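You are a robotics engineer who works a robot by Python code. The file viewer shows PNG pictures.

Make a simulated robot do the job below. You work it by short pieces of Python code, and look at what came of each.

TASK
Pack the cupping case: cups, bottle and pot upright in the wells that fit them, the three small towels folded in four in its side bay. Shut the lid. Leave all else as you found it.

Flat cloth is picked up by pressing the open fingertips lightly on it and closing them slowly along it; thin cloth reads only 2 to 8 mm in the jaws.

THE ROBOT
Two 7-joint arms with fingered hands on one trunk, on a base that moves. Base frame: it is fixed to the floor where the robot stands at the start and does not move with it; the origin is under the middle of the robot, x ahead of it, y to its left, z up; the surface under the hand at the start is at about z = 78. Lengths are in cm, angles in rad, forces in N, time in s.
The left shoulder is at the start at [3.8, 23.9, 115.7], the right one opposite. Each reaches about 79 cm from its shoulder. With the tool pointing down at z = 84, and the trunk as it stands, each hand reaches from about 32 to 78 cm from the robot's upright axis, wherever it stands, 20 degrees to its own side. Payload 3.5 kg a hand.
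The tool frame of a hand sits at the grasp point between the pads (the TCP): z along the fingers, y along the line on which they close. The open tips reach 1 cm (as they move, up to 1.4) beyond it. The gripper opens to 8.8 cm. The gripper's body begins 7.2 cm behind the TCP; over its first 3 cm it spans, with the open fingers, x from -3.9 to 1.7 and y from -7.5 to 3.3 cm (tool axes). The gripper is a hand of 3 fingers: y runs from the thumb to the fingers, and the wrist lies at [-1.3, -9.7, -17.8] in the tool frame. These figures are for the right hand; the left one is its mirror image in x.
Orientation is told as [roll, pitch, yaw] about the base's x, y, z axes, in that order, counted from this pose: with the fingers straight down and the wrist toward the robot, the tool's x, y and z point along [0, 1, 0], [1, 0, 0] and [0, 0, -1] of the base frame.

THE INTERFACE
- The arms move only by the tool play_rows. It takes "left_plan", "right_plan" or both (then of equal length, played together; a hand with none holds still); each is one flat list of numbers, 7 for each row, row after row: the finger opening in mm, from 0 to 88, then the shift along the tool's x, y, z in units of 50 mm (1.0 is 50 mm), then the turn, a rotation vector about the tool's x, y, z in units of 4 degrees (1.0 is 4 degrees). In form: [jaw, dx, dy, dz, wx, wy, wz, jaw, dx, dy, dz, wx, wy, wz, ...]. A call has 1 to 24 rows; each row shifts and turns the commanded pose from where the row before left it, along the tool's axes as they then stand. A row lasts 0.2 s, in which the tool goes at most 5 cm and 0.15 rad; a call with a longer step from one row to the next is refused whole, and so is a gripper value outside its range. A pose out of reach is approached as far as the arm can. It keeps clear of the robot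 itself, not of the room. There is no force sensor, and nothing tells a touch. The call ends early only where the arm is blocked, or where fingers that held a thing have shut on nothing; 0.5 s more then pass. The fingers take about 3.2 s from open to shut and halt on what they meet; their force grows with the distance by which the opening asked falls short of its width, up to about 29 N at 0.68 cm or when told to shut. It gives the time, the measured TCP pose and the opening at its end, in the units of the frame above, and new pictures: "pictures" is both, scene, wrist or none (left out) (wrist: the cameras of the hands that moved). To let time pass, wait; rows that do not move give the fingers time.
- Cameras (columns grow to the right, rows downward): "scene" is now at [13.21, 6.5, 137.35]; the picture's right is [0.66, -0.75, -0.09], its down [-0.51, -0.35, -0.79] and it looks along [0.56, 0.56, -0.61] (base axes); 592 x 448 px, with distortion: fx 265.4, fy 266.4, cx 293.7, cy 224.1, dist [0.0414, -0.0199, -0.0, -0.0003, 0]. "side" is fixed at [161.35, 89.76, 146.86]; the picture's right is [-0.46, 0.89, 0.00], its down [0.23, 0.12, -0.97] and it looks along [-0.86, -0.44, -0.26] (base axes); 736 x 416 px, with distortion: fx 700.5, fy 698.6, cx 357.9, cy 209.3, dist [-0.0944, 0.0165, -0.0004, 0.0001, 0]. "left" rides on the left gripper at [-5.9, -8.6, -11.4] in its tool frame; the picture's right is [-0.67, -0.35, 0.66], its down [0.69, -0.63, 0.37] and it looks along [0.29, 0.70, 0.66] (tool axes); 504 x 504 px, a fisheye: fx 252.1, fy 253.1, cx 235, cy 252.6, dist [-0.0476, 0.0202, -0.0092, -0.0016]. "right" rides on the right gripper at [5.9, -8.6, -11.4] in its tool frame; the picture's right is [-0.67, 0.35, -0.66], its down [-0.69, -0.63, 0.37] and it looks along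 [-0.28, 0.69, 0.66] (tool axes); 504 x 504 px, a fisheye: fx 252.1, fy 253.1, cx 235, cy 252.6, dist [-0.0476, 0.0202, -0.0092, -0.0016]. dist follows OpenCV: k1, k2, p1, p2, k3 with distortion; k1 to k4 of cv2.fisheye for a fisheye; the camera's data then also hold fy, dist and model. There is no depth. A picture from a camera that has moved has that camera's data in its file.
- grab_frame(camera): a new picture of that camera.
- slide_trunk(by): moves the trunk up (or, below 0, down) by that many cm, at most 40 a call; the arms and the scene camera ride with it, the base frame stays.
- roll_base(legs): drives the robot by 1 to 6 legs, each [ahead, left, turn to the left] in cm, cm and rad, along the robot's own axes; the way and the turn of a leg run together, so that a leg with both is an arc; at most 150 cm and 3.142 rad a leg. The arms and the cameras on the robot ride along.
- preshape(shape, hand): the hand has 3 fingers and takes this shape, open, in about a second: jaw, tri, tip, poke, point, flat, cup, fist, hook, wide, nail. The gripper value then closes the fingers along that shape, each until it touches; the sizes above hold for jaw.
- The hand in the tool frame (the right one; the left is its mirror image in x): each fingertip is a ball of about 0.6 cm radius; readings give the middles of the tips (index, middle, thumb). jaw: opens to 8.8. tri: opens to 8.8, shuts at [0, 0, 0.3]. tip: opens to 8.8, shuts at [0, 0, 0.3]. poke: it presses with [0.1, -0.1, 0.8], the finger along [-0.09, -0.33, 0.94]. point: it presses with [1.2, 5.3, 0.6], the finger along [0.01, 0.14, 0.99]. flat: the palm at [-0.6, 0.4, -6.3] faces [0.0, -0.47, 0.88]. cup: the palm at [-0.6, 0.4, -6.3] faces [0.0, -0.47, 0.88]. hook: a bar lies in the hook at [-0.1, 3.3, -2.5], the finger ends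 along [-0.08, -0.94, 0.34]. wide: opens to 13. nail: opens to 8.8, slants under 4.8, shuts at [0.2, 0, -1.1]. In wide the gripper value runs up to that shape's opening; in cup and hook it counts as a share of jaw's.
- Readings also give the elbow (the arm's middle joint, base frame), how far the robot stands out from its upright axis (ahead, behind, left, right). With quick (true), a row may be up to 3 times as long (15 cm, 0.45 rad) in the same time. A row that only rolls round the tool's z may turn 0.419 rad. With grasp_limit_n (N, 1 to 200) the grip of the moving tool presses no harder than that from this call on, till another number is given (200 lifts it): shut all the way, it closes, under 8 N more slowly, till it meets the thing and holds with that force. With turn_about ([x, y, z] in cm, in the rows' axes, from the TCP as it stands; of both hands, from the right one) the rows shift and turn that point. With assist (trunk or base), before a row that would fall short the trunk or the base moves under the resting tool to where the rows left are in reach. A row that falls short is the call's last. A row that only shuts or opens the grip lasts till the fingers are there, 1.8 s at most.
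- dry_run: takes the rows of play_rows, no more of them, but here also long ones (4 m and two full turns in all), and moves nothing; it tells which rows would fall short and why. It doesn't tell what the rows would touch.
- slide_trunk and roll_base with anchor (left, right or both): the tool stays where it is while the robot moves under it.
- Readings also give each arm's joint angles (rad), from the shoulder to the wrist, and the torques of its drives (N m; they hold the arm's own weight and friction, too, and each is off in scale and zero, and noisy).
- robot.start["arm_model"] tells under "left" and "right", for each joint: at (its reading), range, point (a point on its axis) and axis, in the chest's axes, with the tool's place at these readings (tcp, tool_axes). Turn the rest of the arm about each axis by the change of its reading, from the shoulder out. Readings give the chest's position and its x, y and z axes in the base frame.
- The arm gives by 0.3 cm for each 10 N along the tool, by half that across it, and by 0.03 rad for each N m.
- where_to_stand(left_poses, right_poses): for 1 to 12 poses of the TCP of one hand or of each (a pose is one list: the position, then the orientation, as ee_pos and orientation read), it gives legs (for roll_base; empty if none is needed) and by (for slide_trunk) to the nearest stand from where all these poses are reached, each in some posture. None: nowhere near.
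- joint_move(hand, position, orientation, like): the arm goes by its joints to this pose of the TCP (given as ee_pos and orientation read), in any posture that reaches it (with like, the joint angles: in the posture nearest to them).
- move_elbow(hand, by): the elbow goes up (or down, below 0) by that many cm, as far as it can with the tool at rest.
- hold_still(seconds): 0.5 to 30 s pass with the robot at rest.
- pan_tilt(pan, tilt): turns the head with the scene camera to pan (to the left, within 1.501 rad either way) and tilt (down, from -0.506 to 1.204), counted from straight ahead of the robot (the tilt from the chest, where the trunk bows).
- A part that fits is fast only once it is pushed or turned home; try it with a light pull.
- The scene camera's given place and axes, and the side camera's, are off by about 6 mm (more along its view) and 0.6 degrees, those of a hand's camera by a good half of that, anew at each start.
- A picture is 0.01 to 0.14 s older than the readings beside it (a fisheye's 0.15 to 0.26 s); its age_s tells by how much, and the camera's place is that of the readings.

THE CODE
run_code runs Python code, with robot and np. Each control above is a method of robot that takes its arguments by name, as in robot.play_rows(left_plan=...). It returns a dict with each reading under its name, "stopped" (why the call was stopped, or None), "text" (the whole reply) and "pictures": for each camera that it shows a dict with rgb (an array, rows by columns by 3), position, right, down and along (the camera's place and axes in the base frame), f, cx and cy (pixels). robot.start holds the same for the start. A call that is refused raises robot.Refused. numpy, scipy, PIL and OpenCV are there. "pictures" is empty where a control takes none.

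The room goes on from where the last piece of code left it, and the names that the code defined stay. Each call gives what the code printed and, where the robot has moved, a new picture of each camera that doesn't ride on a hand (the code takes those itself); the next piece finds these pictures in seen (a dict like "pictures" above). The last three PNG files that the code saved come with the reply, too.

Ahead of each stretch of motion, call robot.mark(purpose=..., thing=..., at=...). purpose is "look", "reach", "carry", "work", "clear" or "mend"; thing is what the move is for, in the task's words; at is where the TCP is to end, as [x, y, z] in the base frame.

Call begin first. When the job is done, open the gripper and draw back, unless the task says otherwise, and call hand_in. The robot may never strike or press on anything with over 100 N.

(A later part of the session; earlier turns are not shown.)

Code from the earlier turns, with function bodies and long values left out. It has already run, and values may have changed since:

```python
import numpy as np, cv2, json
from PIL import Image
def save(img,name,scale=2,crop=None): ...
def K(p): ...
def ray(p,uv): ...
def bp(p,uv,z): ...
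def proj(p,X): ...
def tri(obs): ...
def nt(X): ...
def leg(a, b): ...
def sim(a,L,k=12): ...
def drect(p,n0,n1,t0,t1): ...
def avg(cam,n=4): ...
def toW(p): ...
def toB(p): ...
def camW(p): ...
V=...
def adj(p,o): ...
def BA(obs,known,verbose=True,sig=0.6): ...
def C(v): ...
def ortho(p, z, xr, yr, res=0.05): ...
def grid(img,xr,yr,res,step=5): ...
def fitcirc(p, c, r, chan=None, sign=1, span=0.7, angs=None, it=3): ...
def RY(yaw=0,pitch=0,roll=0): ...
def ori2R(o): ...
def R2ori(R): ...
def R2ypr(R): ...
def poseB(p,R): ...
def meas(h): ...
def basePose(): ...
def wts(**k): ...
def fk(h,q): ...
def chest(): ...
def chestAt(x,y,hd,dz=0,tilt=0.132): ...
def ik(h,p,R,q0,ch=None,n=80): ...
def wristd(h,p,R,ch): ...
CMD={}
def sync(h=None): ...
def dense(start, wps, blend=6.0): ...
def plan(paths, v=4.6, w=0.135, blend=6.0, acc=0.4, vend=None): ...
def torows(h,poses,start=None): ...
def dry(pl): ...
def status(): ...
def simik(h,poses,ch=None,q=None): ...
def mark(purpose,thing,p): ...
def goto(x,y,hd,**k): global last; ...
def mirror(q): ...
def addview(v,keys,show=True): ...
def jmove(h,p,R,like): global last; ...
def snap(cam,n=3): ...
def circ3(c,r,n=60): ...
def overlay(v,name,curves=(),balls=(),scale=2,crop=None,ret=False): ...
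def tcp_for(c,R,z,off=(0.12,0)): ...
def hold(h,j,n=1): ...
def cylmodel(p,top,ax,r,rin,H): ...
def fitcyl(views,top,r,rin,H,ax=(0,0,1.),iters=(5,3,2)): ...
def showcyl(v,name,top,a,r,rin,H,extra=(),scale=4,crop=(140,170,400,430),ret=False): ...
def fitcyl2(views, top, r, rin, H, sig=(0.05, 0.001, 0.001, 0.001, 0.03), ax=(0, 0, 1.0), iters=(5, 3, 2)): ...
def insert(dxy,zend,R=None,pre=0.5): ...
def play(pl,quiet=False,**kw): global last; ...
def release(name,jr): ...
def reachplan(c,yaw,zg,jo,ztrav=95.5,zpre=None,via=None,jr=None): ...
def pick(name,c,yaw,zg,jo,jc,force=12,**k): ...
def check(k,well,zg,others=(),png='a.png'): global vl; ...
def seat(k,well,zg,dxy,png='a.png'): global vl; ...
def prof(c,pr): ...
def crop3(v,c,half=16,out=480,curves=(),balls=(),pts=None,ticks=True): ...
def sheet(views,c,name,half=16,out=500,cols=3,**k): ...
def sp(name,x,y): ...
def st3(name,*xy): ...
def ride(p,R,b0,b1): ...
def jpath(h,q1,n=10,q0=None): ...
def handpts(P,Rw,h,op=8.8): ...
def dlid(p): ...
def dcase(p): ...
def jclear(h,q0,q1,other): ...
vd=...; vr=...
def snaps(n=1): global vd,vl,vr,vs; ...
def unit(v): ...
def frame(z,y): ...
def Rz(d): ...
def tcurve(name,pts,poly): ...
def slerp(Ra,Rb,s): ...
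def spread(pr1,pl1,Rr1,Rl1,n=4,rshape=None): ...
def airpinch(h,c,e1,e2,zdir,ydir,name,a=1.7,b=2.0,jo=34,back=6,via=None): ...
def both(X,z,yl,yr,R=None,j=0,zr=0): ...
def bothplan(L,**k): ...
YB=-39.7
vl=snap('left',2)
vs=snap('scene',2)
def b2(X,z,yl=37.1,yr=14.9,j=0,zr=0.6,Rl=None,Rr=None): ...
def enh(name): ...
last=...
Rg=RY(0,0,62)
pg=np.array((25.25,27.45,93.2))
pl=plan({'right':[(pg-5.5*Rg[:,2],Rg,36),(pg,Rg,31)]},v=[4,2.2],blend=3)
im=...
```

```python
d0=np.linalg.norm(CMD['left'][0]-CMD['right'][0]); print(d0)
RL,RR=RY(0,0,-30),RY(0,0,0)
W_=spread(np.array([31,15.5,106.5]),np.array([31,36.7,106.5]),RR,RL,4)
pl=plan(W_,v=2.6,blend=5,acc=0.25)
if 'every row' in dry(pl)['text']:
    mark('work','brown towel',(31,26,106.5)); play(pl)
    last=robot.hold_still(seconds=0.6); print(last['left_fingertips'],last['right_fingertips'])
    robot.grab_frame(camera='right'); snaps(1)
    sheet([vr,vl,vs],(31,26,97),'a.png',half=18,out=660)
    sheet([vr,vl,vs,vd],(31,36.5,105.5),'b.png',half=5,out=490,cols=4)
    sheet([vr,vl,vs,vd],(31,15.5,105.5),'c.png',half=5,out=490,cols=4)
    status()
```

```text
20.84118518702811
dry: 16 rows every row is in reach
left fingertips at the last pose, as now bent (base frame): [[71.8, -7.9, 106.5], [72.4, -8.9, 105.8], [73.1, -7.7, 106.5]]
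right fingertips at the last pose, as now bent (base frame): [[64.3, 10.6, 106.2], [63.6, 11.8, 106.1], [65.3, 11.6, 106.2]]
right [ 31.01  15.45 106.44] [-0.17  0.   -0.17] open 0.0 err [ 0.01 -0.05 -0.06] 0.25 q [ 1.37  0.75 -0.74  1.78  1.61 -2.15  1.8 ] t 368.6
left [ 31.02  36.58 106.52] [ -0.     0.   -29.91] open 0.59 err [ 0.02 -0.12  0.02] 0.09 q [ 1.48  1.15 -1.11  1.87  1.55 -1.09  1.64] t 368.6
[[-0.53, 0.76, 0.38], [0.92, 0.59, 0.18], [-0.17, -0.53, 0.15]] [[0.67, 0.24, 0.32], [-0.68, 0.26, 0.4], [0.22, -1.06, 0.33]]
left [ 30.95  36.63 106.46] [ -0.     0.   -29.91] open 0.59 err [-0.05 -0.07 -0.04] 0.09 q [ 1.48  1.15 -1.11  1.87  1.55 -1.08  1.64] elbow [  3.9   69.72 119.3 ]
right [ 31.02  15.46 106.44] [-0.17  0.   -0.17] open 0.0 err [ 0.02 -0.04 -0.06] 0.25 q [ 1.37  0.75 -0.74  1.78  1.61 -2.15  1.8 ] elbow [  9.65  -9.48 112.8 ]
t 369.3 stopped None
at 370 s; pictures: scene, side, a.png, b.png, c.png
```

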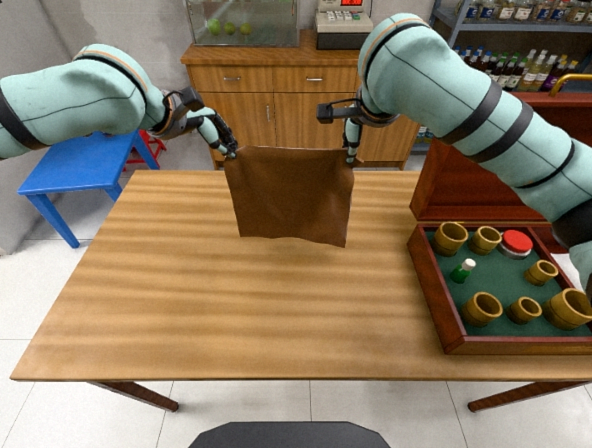

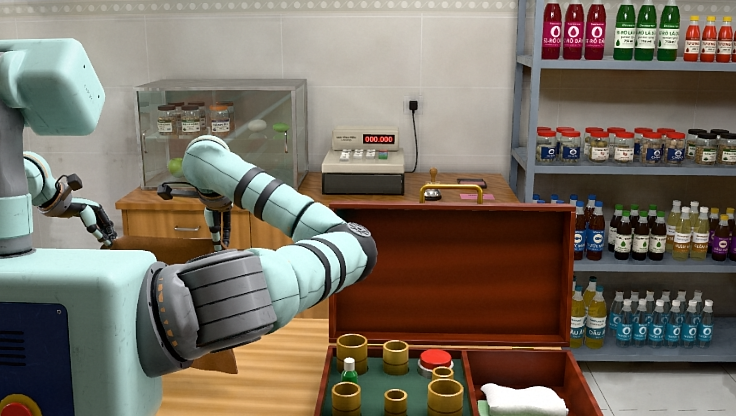

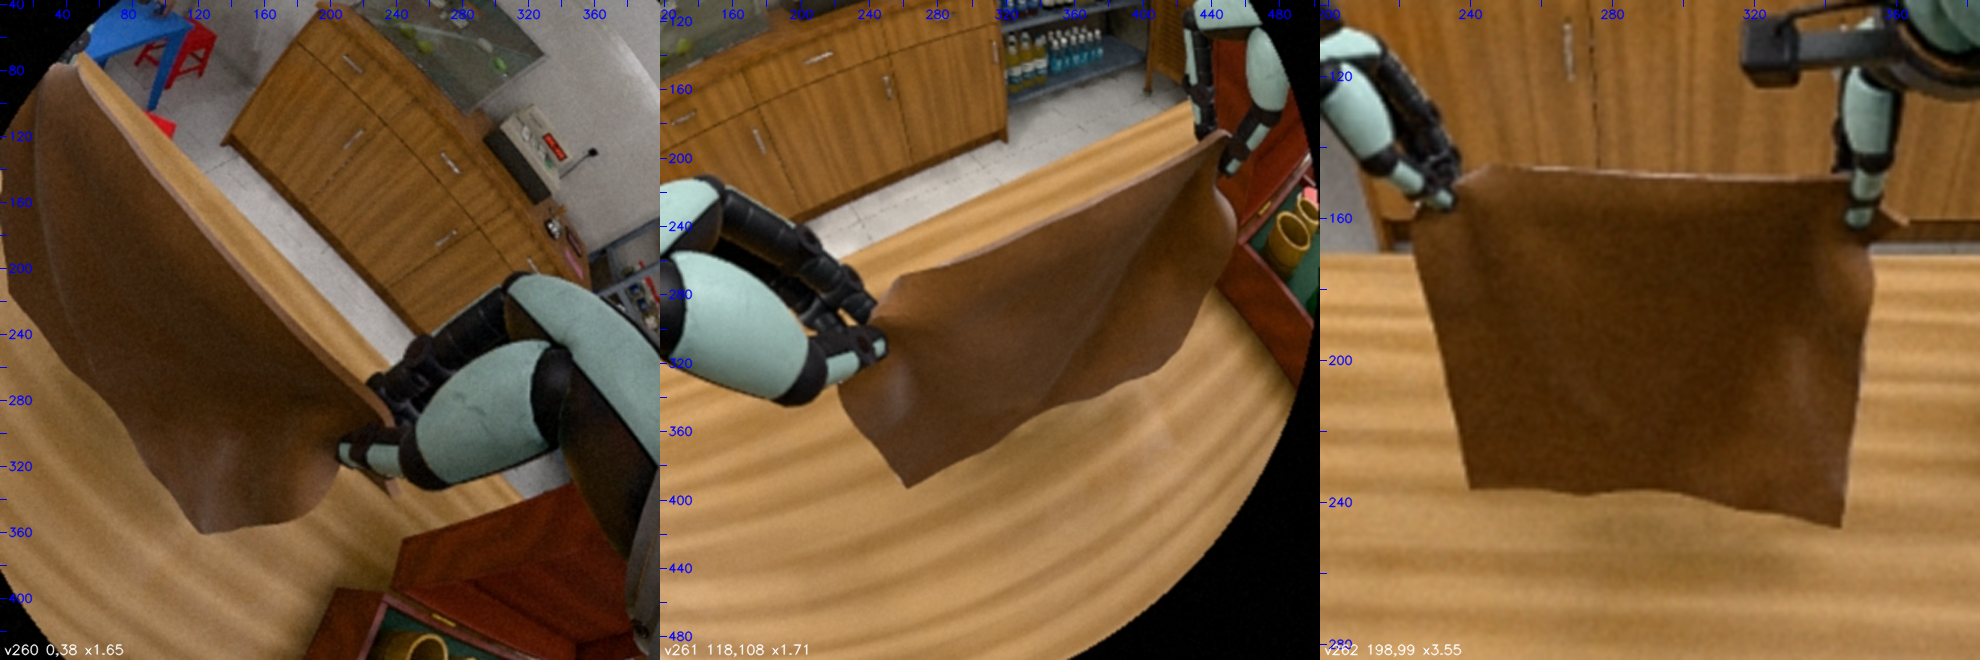

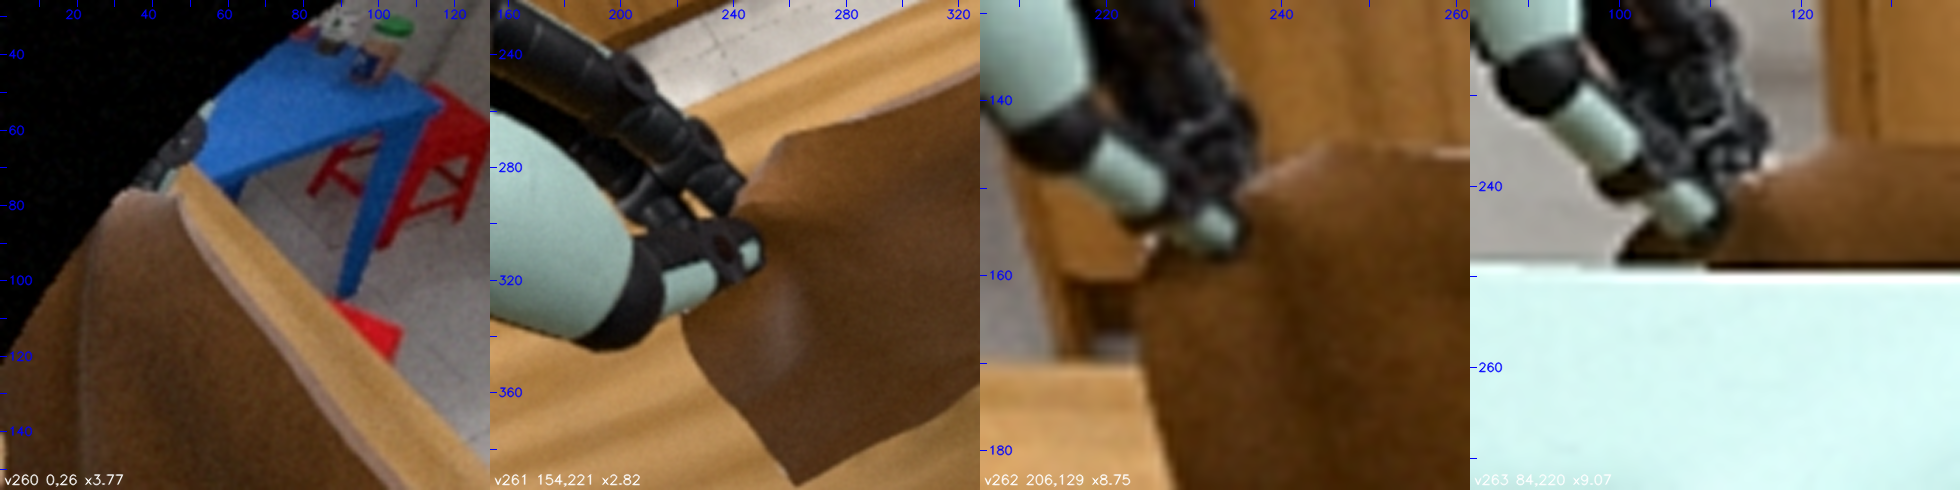

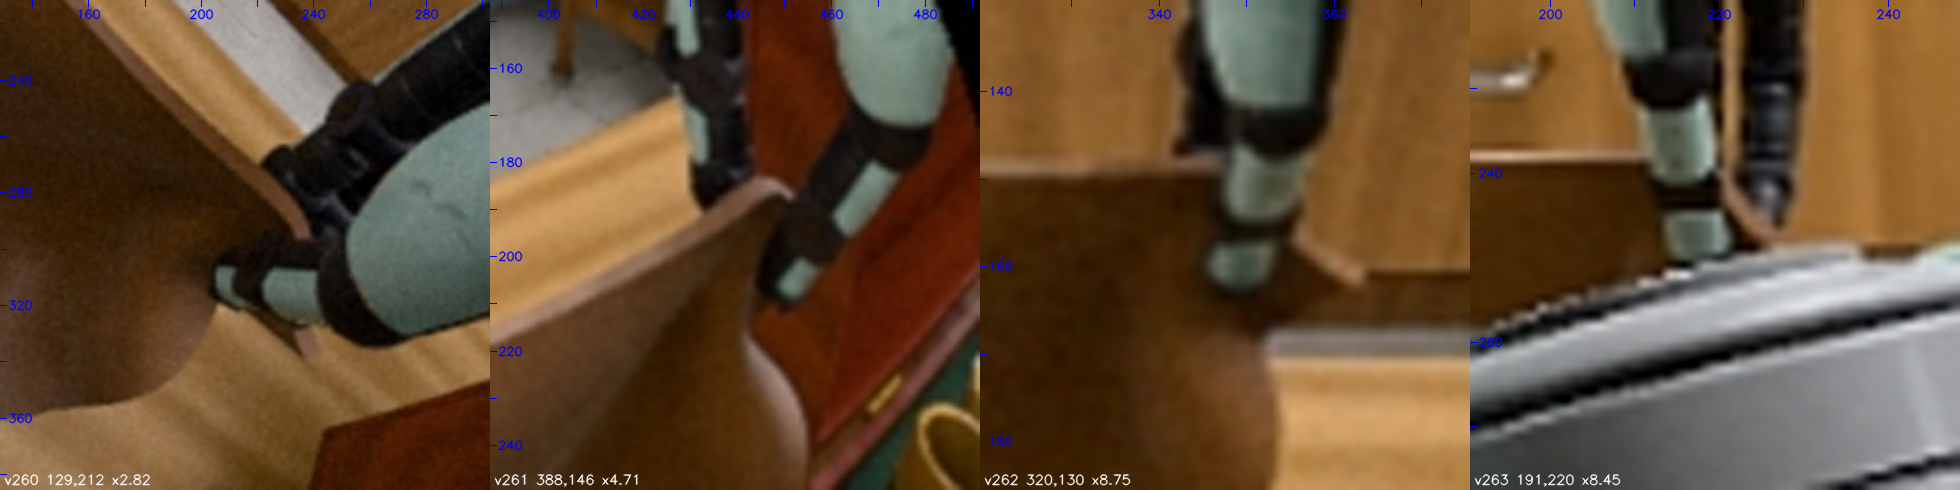

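```python
print('BR');BR=st3('a.png',(203,533),(1842,527))
print('BL');BL=st3('a.png',(908,488),(1470,488)); print(np.linalg.norm(BR-BL))
print('TL');st3('a.png',(68,68),(897,275),(1494,166))
print('tip R');st3('c.png',(312,358),(1364,278))
tcurve('a.png',[(1600,172),(1700,179),(1830,176)],[(897,275),(950,262),(1000,243),(1100,198),(1180,158),(1225,131)])
```

```text
BR
[28.2  12.73 81.55] [0.18, 0.18]
BL
[30.4  38.76 82.79] [0.11, 0.11]
26.14611201752457
TL
[ 31.54  34.46 107.64] [0.25, 0.33, 0.41]
tip R
[ 29.59  13.09 105.96] [0.02, 0.02]
(1600, 172) [ 30.45  28.63 108.18] [0.01, 0.01] [1064.  214.]
(1700, 179) [ 30.44  23.67 107.85] [0.0, 0.0] [1146.  175.]
(1830, 176) [ 29.84  17.38 108.46] [0.01, 0.01] [1225.  131.]
at 370 s; pictures: none, as the robot has not moved
```

```python
RR=RY(0,0,-12)
pl=bothplan([b2(34,104.8,36.7,15.4,zr=.9),b2(34,101.6,36.7,15.4,zr=.9),b2(16.5,88.8,36.7,15.4,zr=.9)],v=[1.5,1.5,2.5],blend=3,acc=0.25)
if 'every row' in dry(pl)['text']:
    mark('work','brown towel',(16.5,26,89.3)); play(pl)
    robot.grab_frame(camera='right'); snaps(2)
    sheet([vr,vl,vs],(24,26,82),'a.png',half=18,out=660)
    o=grid(ortho(C(vs),78.2,(8,42),(6,46),0.05),(8,42),(6,46),0.05); Image.fromarray(o).save('b.png')
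    print(last['left_fingertips'],last['right_fingertips'])
```

```text
dry: 17 rows every row is in reach
left fingertips at the last pose, as now bent (base frame): [[85.0, -2.0, 88.7], [85.7, -3.1, 88.1], [86.3, -1.8, 88.7]]
right fingertips at the last pose, as now bent (base frame): [[77.5, 16.6, 89.2], [76.9, 17.8, 89.4], [78.5, 17.5, 89.3]]
left [16.45 36.59 88.77] [ -0.     0.   -30.08] open 0.59 err [-0.05 -0.11 -0.03] 0.08 q [ 0.94  1.17 -1.17  2.35  0.75 -1.09  2.11] t 373.6
right [16.52 15.4  89.67] [  0.23   0.11 -11.92] open 0.0 err [ 0.02  0.   -0.03] 0.27 q [ 1.13  0.74 -1.16  2.26  1.48 -2.43  2.39] t 373.6
[[-0.53, 0.76, 0.38], [0.92, 0.59, 0.18], [-0.17, -0.53, 0.15]] [[0.67, 0.24, 0.32], [-0.71, 0.18, 0.33], [0.22, -1.06, 0.33]]
at 374 s; pictures: scene, side, a.png, b.png
```

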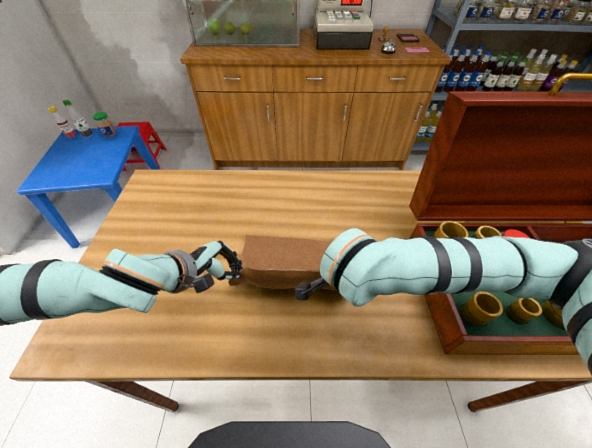

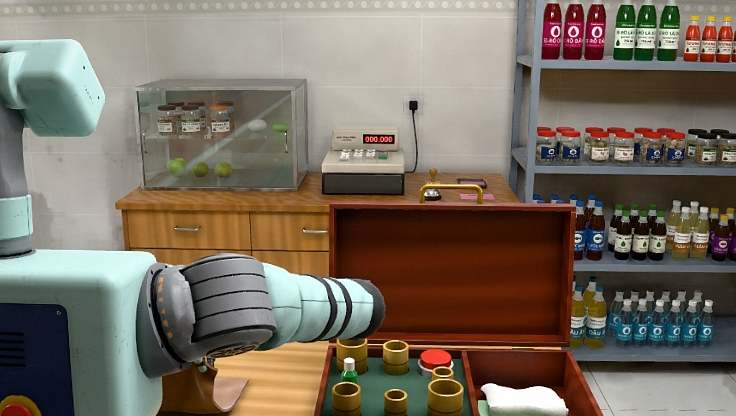

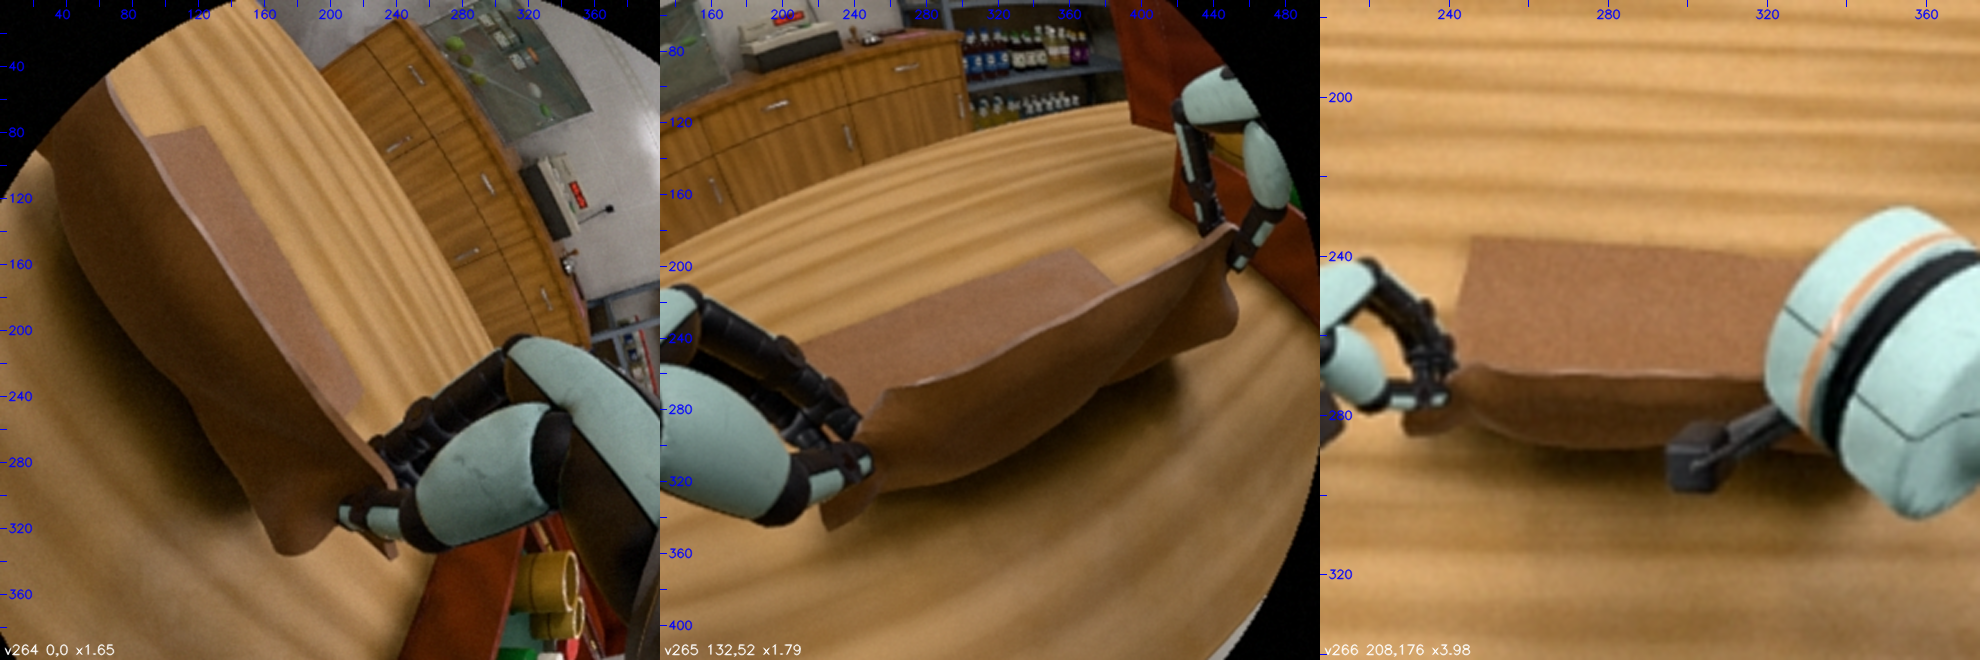

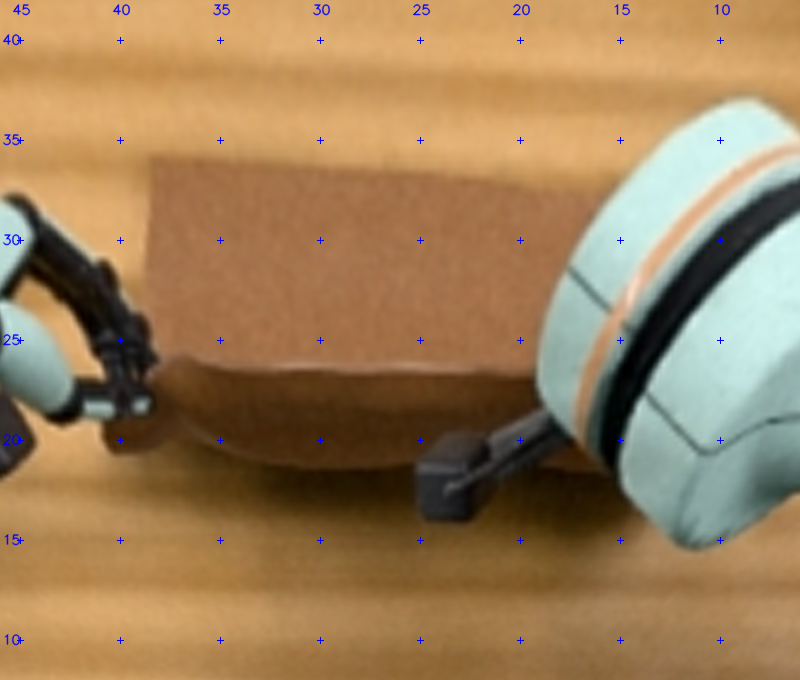

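```python
FL=st3('a.png',(205,126),(1472,237)); FR=st3('a.png',(366,398),(1075,249)); print(np.linalg.norm(FL-FR),bp(*sp('a.png',366,398),78.2),bp(*sp('a.png',1075,249),78.2))
RL2,RR2=RY(-4,8,-30),RY(-4,8,-8)
W_={'left':[((25,36.6,87.3),RY(-2,4,-30),0),((30.6,36.5,81.8),RL2,0)],'right':[((24.3,15.3,87.8),RY(-2,4,-10),0),((29.75,15.2,81.0),RR2,0)]}
pl=plan(W_,v=[2.6,1.8],blend=5,acc=0.3)
if 'every row' in dry(pl)['text'] and abs(FR[0]-32.1)<1.2:
    mark('work','brown towel',(30,26,81)); play(pl)
    robot.grab_frame(camera='right'); snaps(2)
    sheet([vr,vl,vs],(28,26,80),'a.png',half=17,out=660)
    o=grid(ortho(C(vs),78.5,(8,42),(6,46),0.05),(8,42),(6,46),0.05); Image.fromarray(o).save('b.png')
    Image.fromarray(np.hstack([cv2.resize(V[v]['rgb'][130:450,60:420],None,fx=2.6,fy=2.6,interpolation=cv2.INTER_CUBIC) for v in (vl,vr)])).save('c.png')
```

```text
[33.96 38.28 78.57] [0.18, 0.18]
[31.63 11.38 78.21] [0.18, 0.18]
27.004590535750125 [31.91 11.27 78.2 ] [31.39 11.54 78.2 ]
dry: 9 rows every row is in reach
left fingertips at the last pose, as now bent (base frame): [[72.0, -7.4, 81.6], [72.7, -8.5, 81.0], [73.3, -7.3, 81.8]]
right fingertips at the last pose, as now bent (base frame): [[65.3, 11.4, 80.5], [64.9, 12.8, 80.7], [66.3, 12.3, 80.8]]
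left [30.57 36.34 81.77] [ -3.9    7.68 -30.31] open 0.59 err [-0.03 -0.16 -0.03] 0.47 q [ 1.17  0.9  -1.35  1.57  1.24 -0.64  1.4 ] t 376.0
right [29.76 15.11 80.94] [-4.01  7.91 -8.19] open 0.0 err [ 0.01 -0.09 -0.06] 0.21 q [ 1.07  0.58 -1.06  1.55  1.11 -1.76  1.68] t 376.0
at 376 s; pictures: scene, side, a.png, b.png, c.png
```

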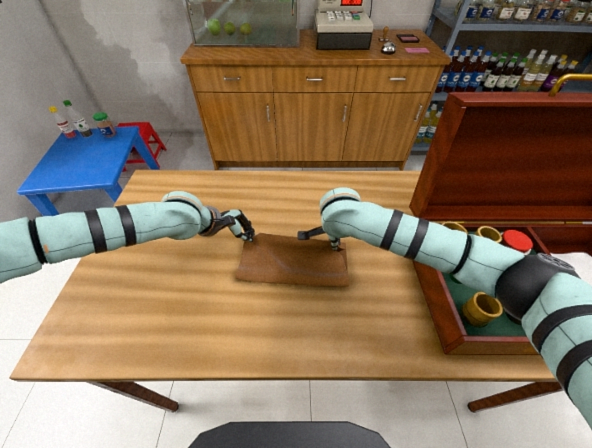

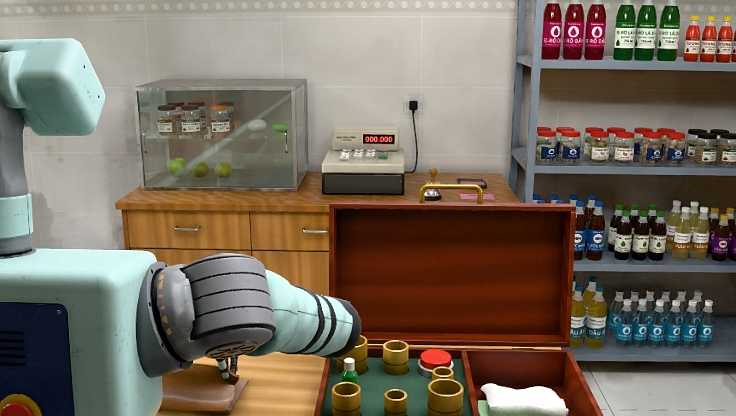

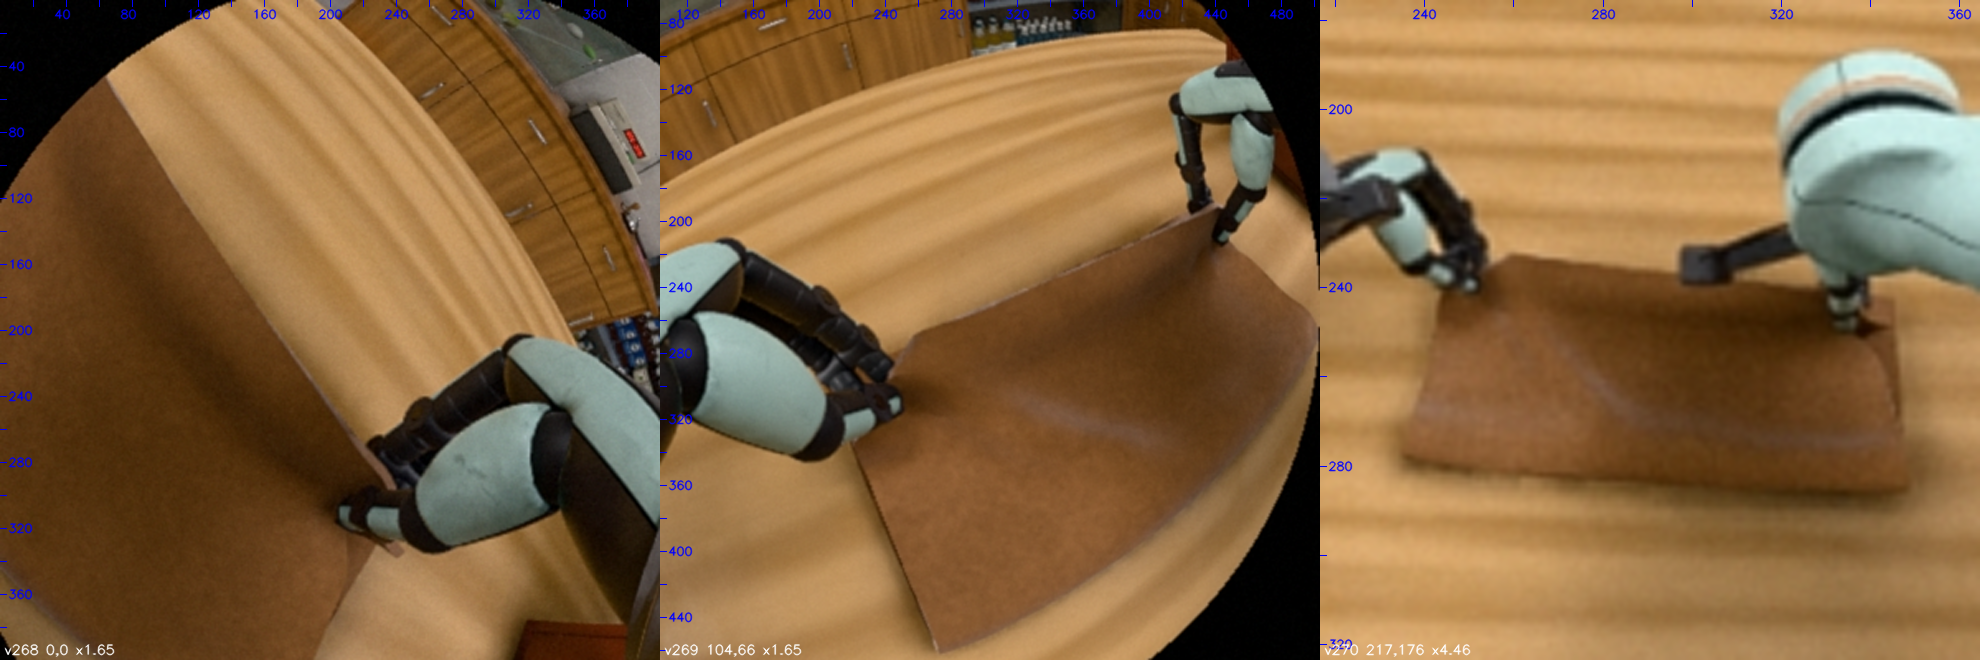

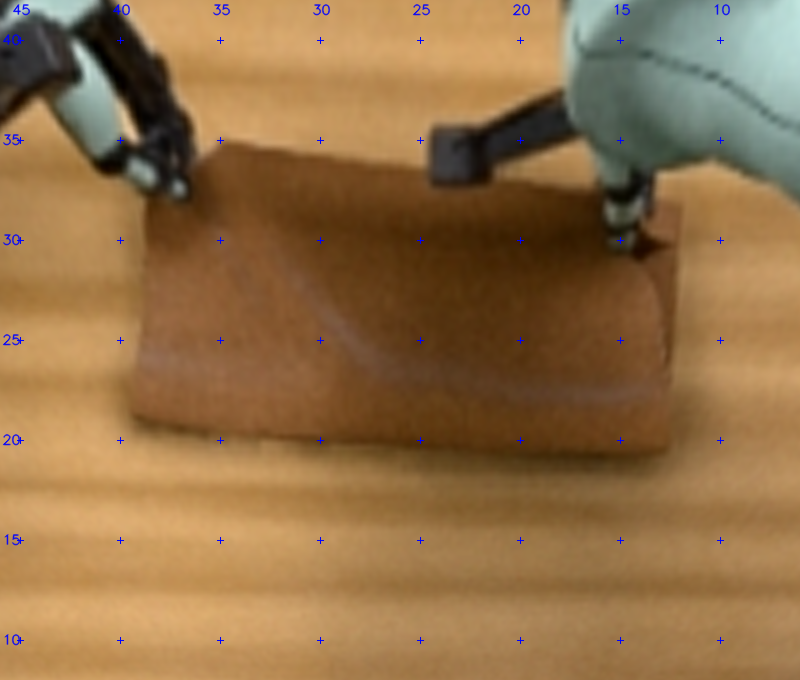

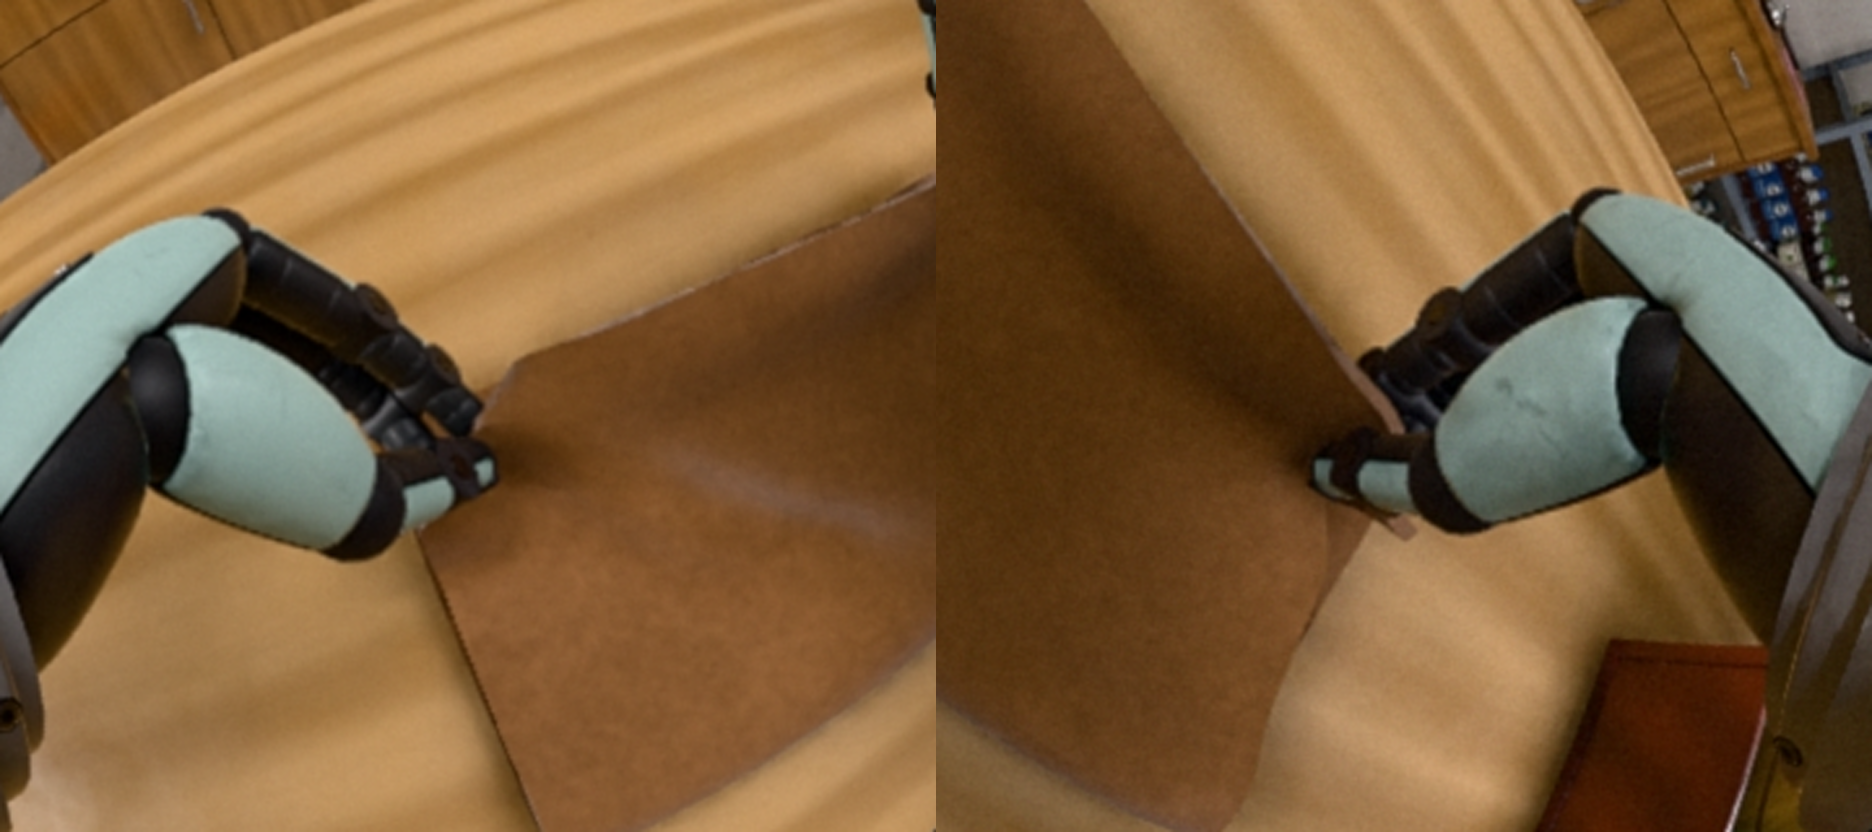

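```python
pl=plan({'left':[((31.8,36.6,82.1),RY(-4,6,-30),16),((33.0,36.9,83.3),RY(-4,4,-30),28),((31,41,89),RY(-5,0,-22),34),((22,50,96),RY(-8,0,-10),40)],
         'right':[((30.7,15.0,81.3),RY(-4,7,-8),16),((32.0,14.9,82.6),RY(-4,5,-8),28),((30,17,87.5),RY(25,0,-3),38),((26.6,24,87),RY(80,0,0),54)]},v=[1.5,2,4,4.5],blend=2.0)
if 'every row' in dry(pl)['text']:
    mark('clear','brown towel',(26.6,24,87)); play(pl)
    robot.grab_frame(camera='left'); snaps(3)
    sheet([vr,vl,vs],(27,26,79.5),'a.png',half=16,out=660)
    im=np.array(Image.open('a.png')).astype(float); Image.fromarray(np.clip(im*1.35,0,255).astype(np.uint8)).save('a.png')
    o=np.hstack([grid(ortho(C(v),78.9,(14,40),(6,46),0.045),(14,40),(6,46),0.045) for v in (vs,vl)]); Image.fromarray(o).save('b.png')
```

```text
dry: 19 rows every row is in reach
left fingertips at the last pose, as now bent (base frame): [[85.4, -16.3, 95.7], [86.0, -17.6, 95.6], [86.7, -16.3, 95.8]]
right fingertips at the last pose, as now bent (base frame): [[72.3, 5.4, 86.6], [70.9, 5.0, 86.6], [71.5, 6.4, 86.6]]
left [21.93 49.91 95.93] [ -7.8   -0.11 -10.2 ] open 3.86 err [-0.07 -0.09 -0.07] 0.31 q [ 1.33  1.54 -1.32  2.21  1.32 -0.93  1.4 ] t 380.4
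right [26.63 23.98 86.96] [79.98 -0.11 -0.17] open 5.34 err [ 0.03 -0.02 -0.04] 0.21 q [ 1.14  0.65 -0.98  1.5   1.78 -1.2  -0.15] t 380.4
at 380 s; pictures: scene, side, a.png, b.png
```

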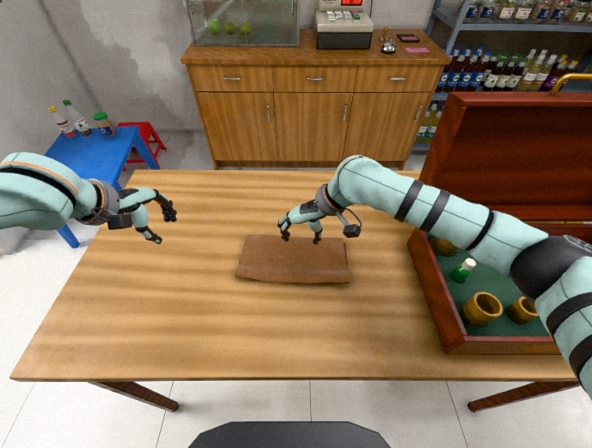

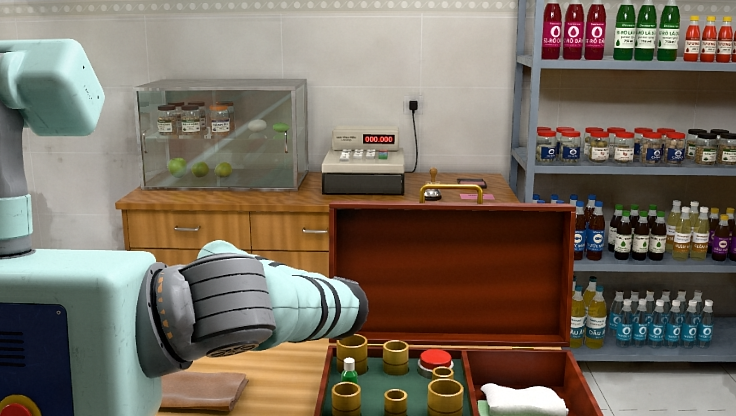

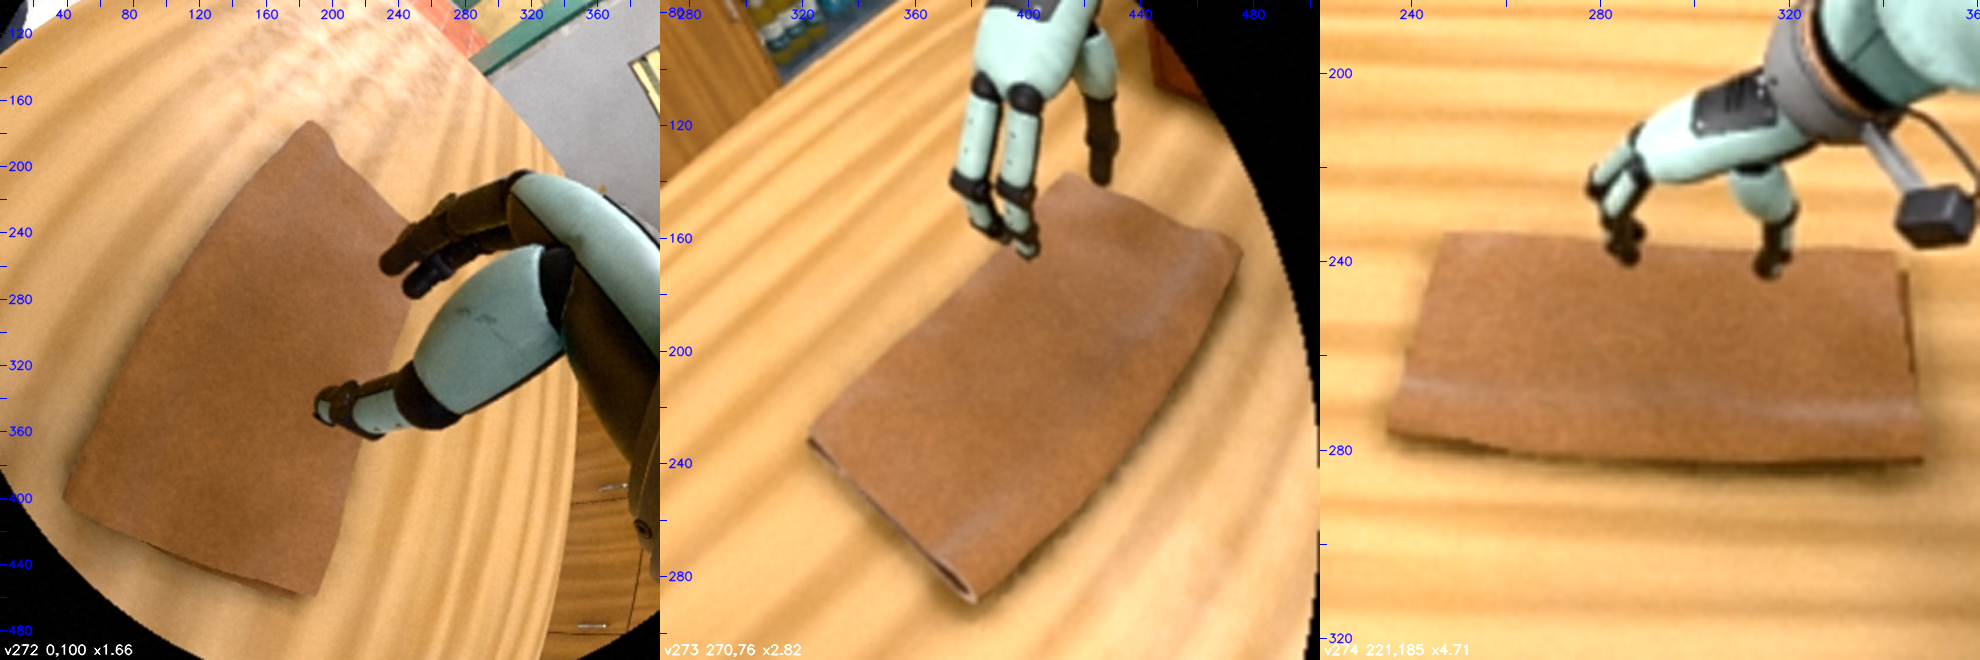

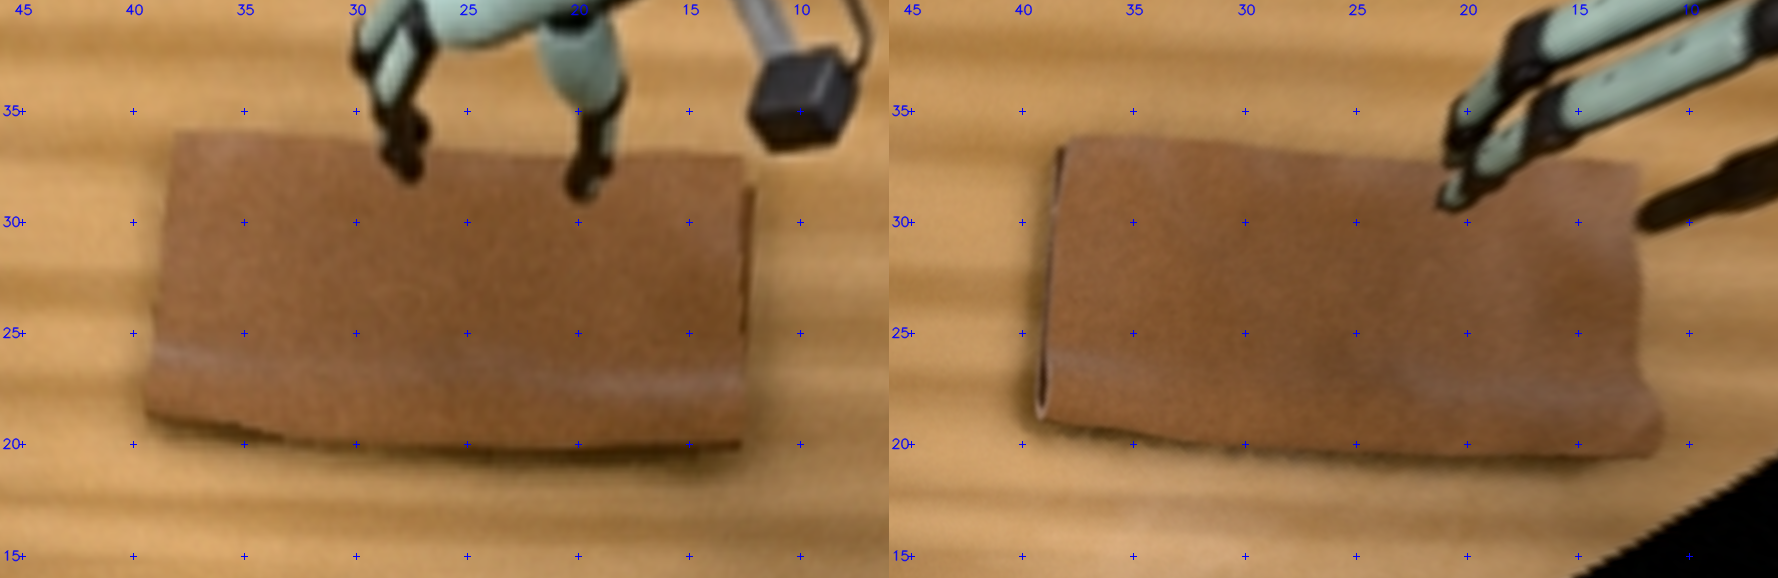

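```python
pg=np.array((26.6,25.55,79.1)); Rg=RY(86.5)
pl=plan({'right':[((26.6,25.5,82),Rg,54),(pg,Rg,54)]},v=[3,1.5],blend=2)
if 'every row' in dry(pl)['text']:
    mark('reach','brown towel',pg)
    pl['right']+=[(pg+[0,0,0.0001*(i%2+1)],Rg,j) for i,j in enumerate(np.arange(54-4.5,0,-4.5))]+[(pg,Rg,0)]
    play(pl,grasp_limit_n=15); print(last['right_fingertips'])
    robot.grab_frame(camera='left'); snaps(2)
    sheet([vr,vl,vs],(26.5,25.5,79.5),'a.png',half=14,out=660)
    im=np.array(Image.open('a.png')).astype(float); Image.fromarray(np.clip(im*1.35,0,255).astype(np.uint8)).save('a.png')
    sheet(['v228',vd,vs],(18,YB,83),'b.png',half=11,out=660)
```

```text
dry: 5 rows every row is in reach
right fingertips at the last pose, as now bent (base frame): [[73.8, 1.0, 78.7], [72.4, 0.5, 78.7], [71.0, 7.1, 78.7]]
right [26.67 25.71 79.37] [86.51 -0.29  0.11] open 1.68 err [0.07 0.16 0.27] 0.31 q [ 1.06  0.48 -0.99  1.26  1.79 -1.16 -0.46] t 385.4
[[0.55, 1.29, 0.33], [-0.9, 1.42, 0.12], [-0.25, -0.68, -0.01]]
at 386 s; pictures: scene, side, a.png, b.png
```

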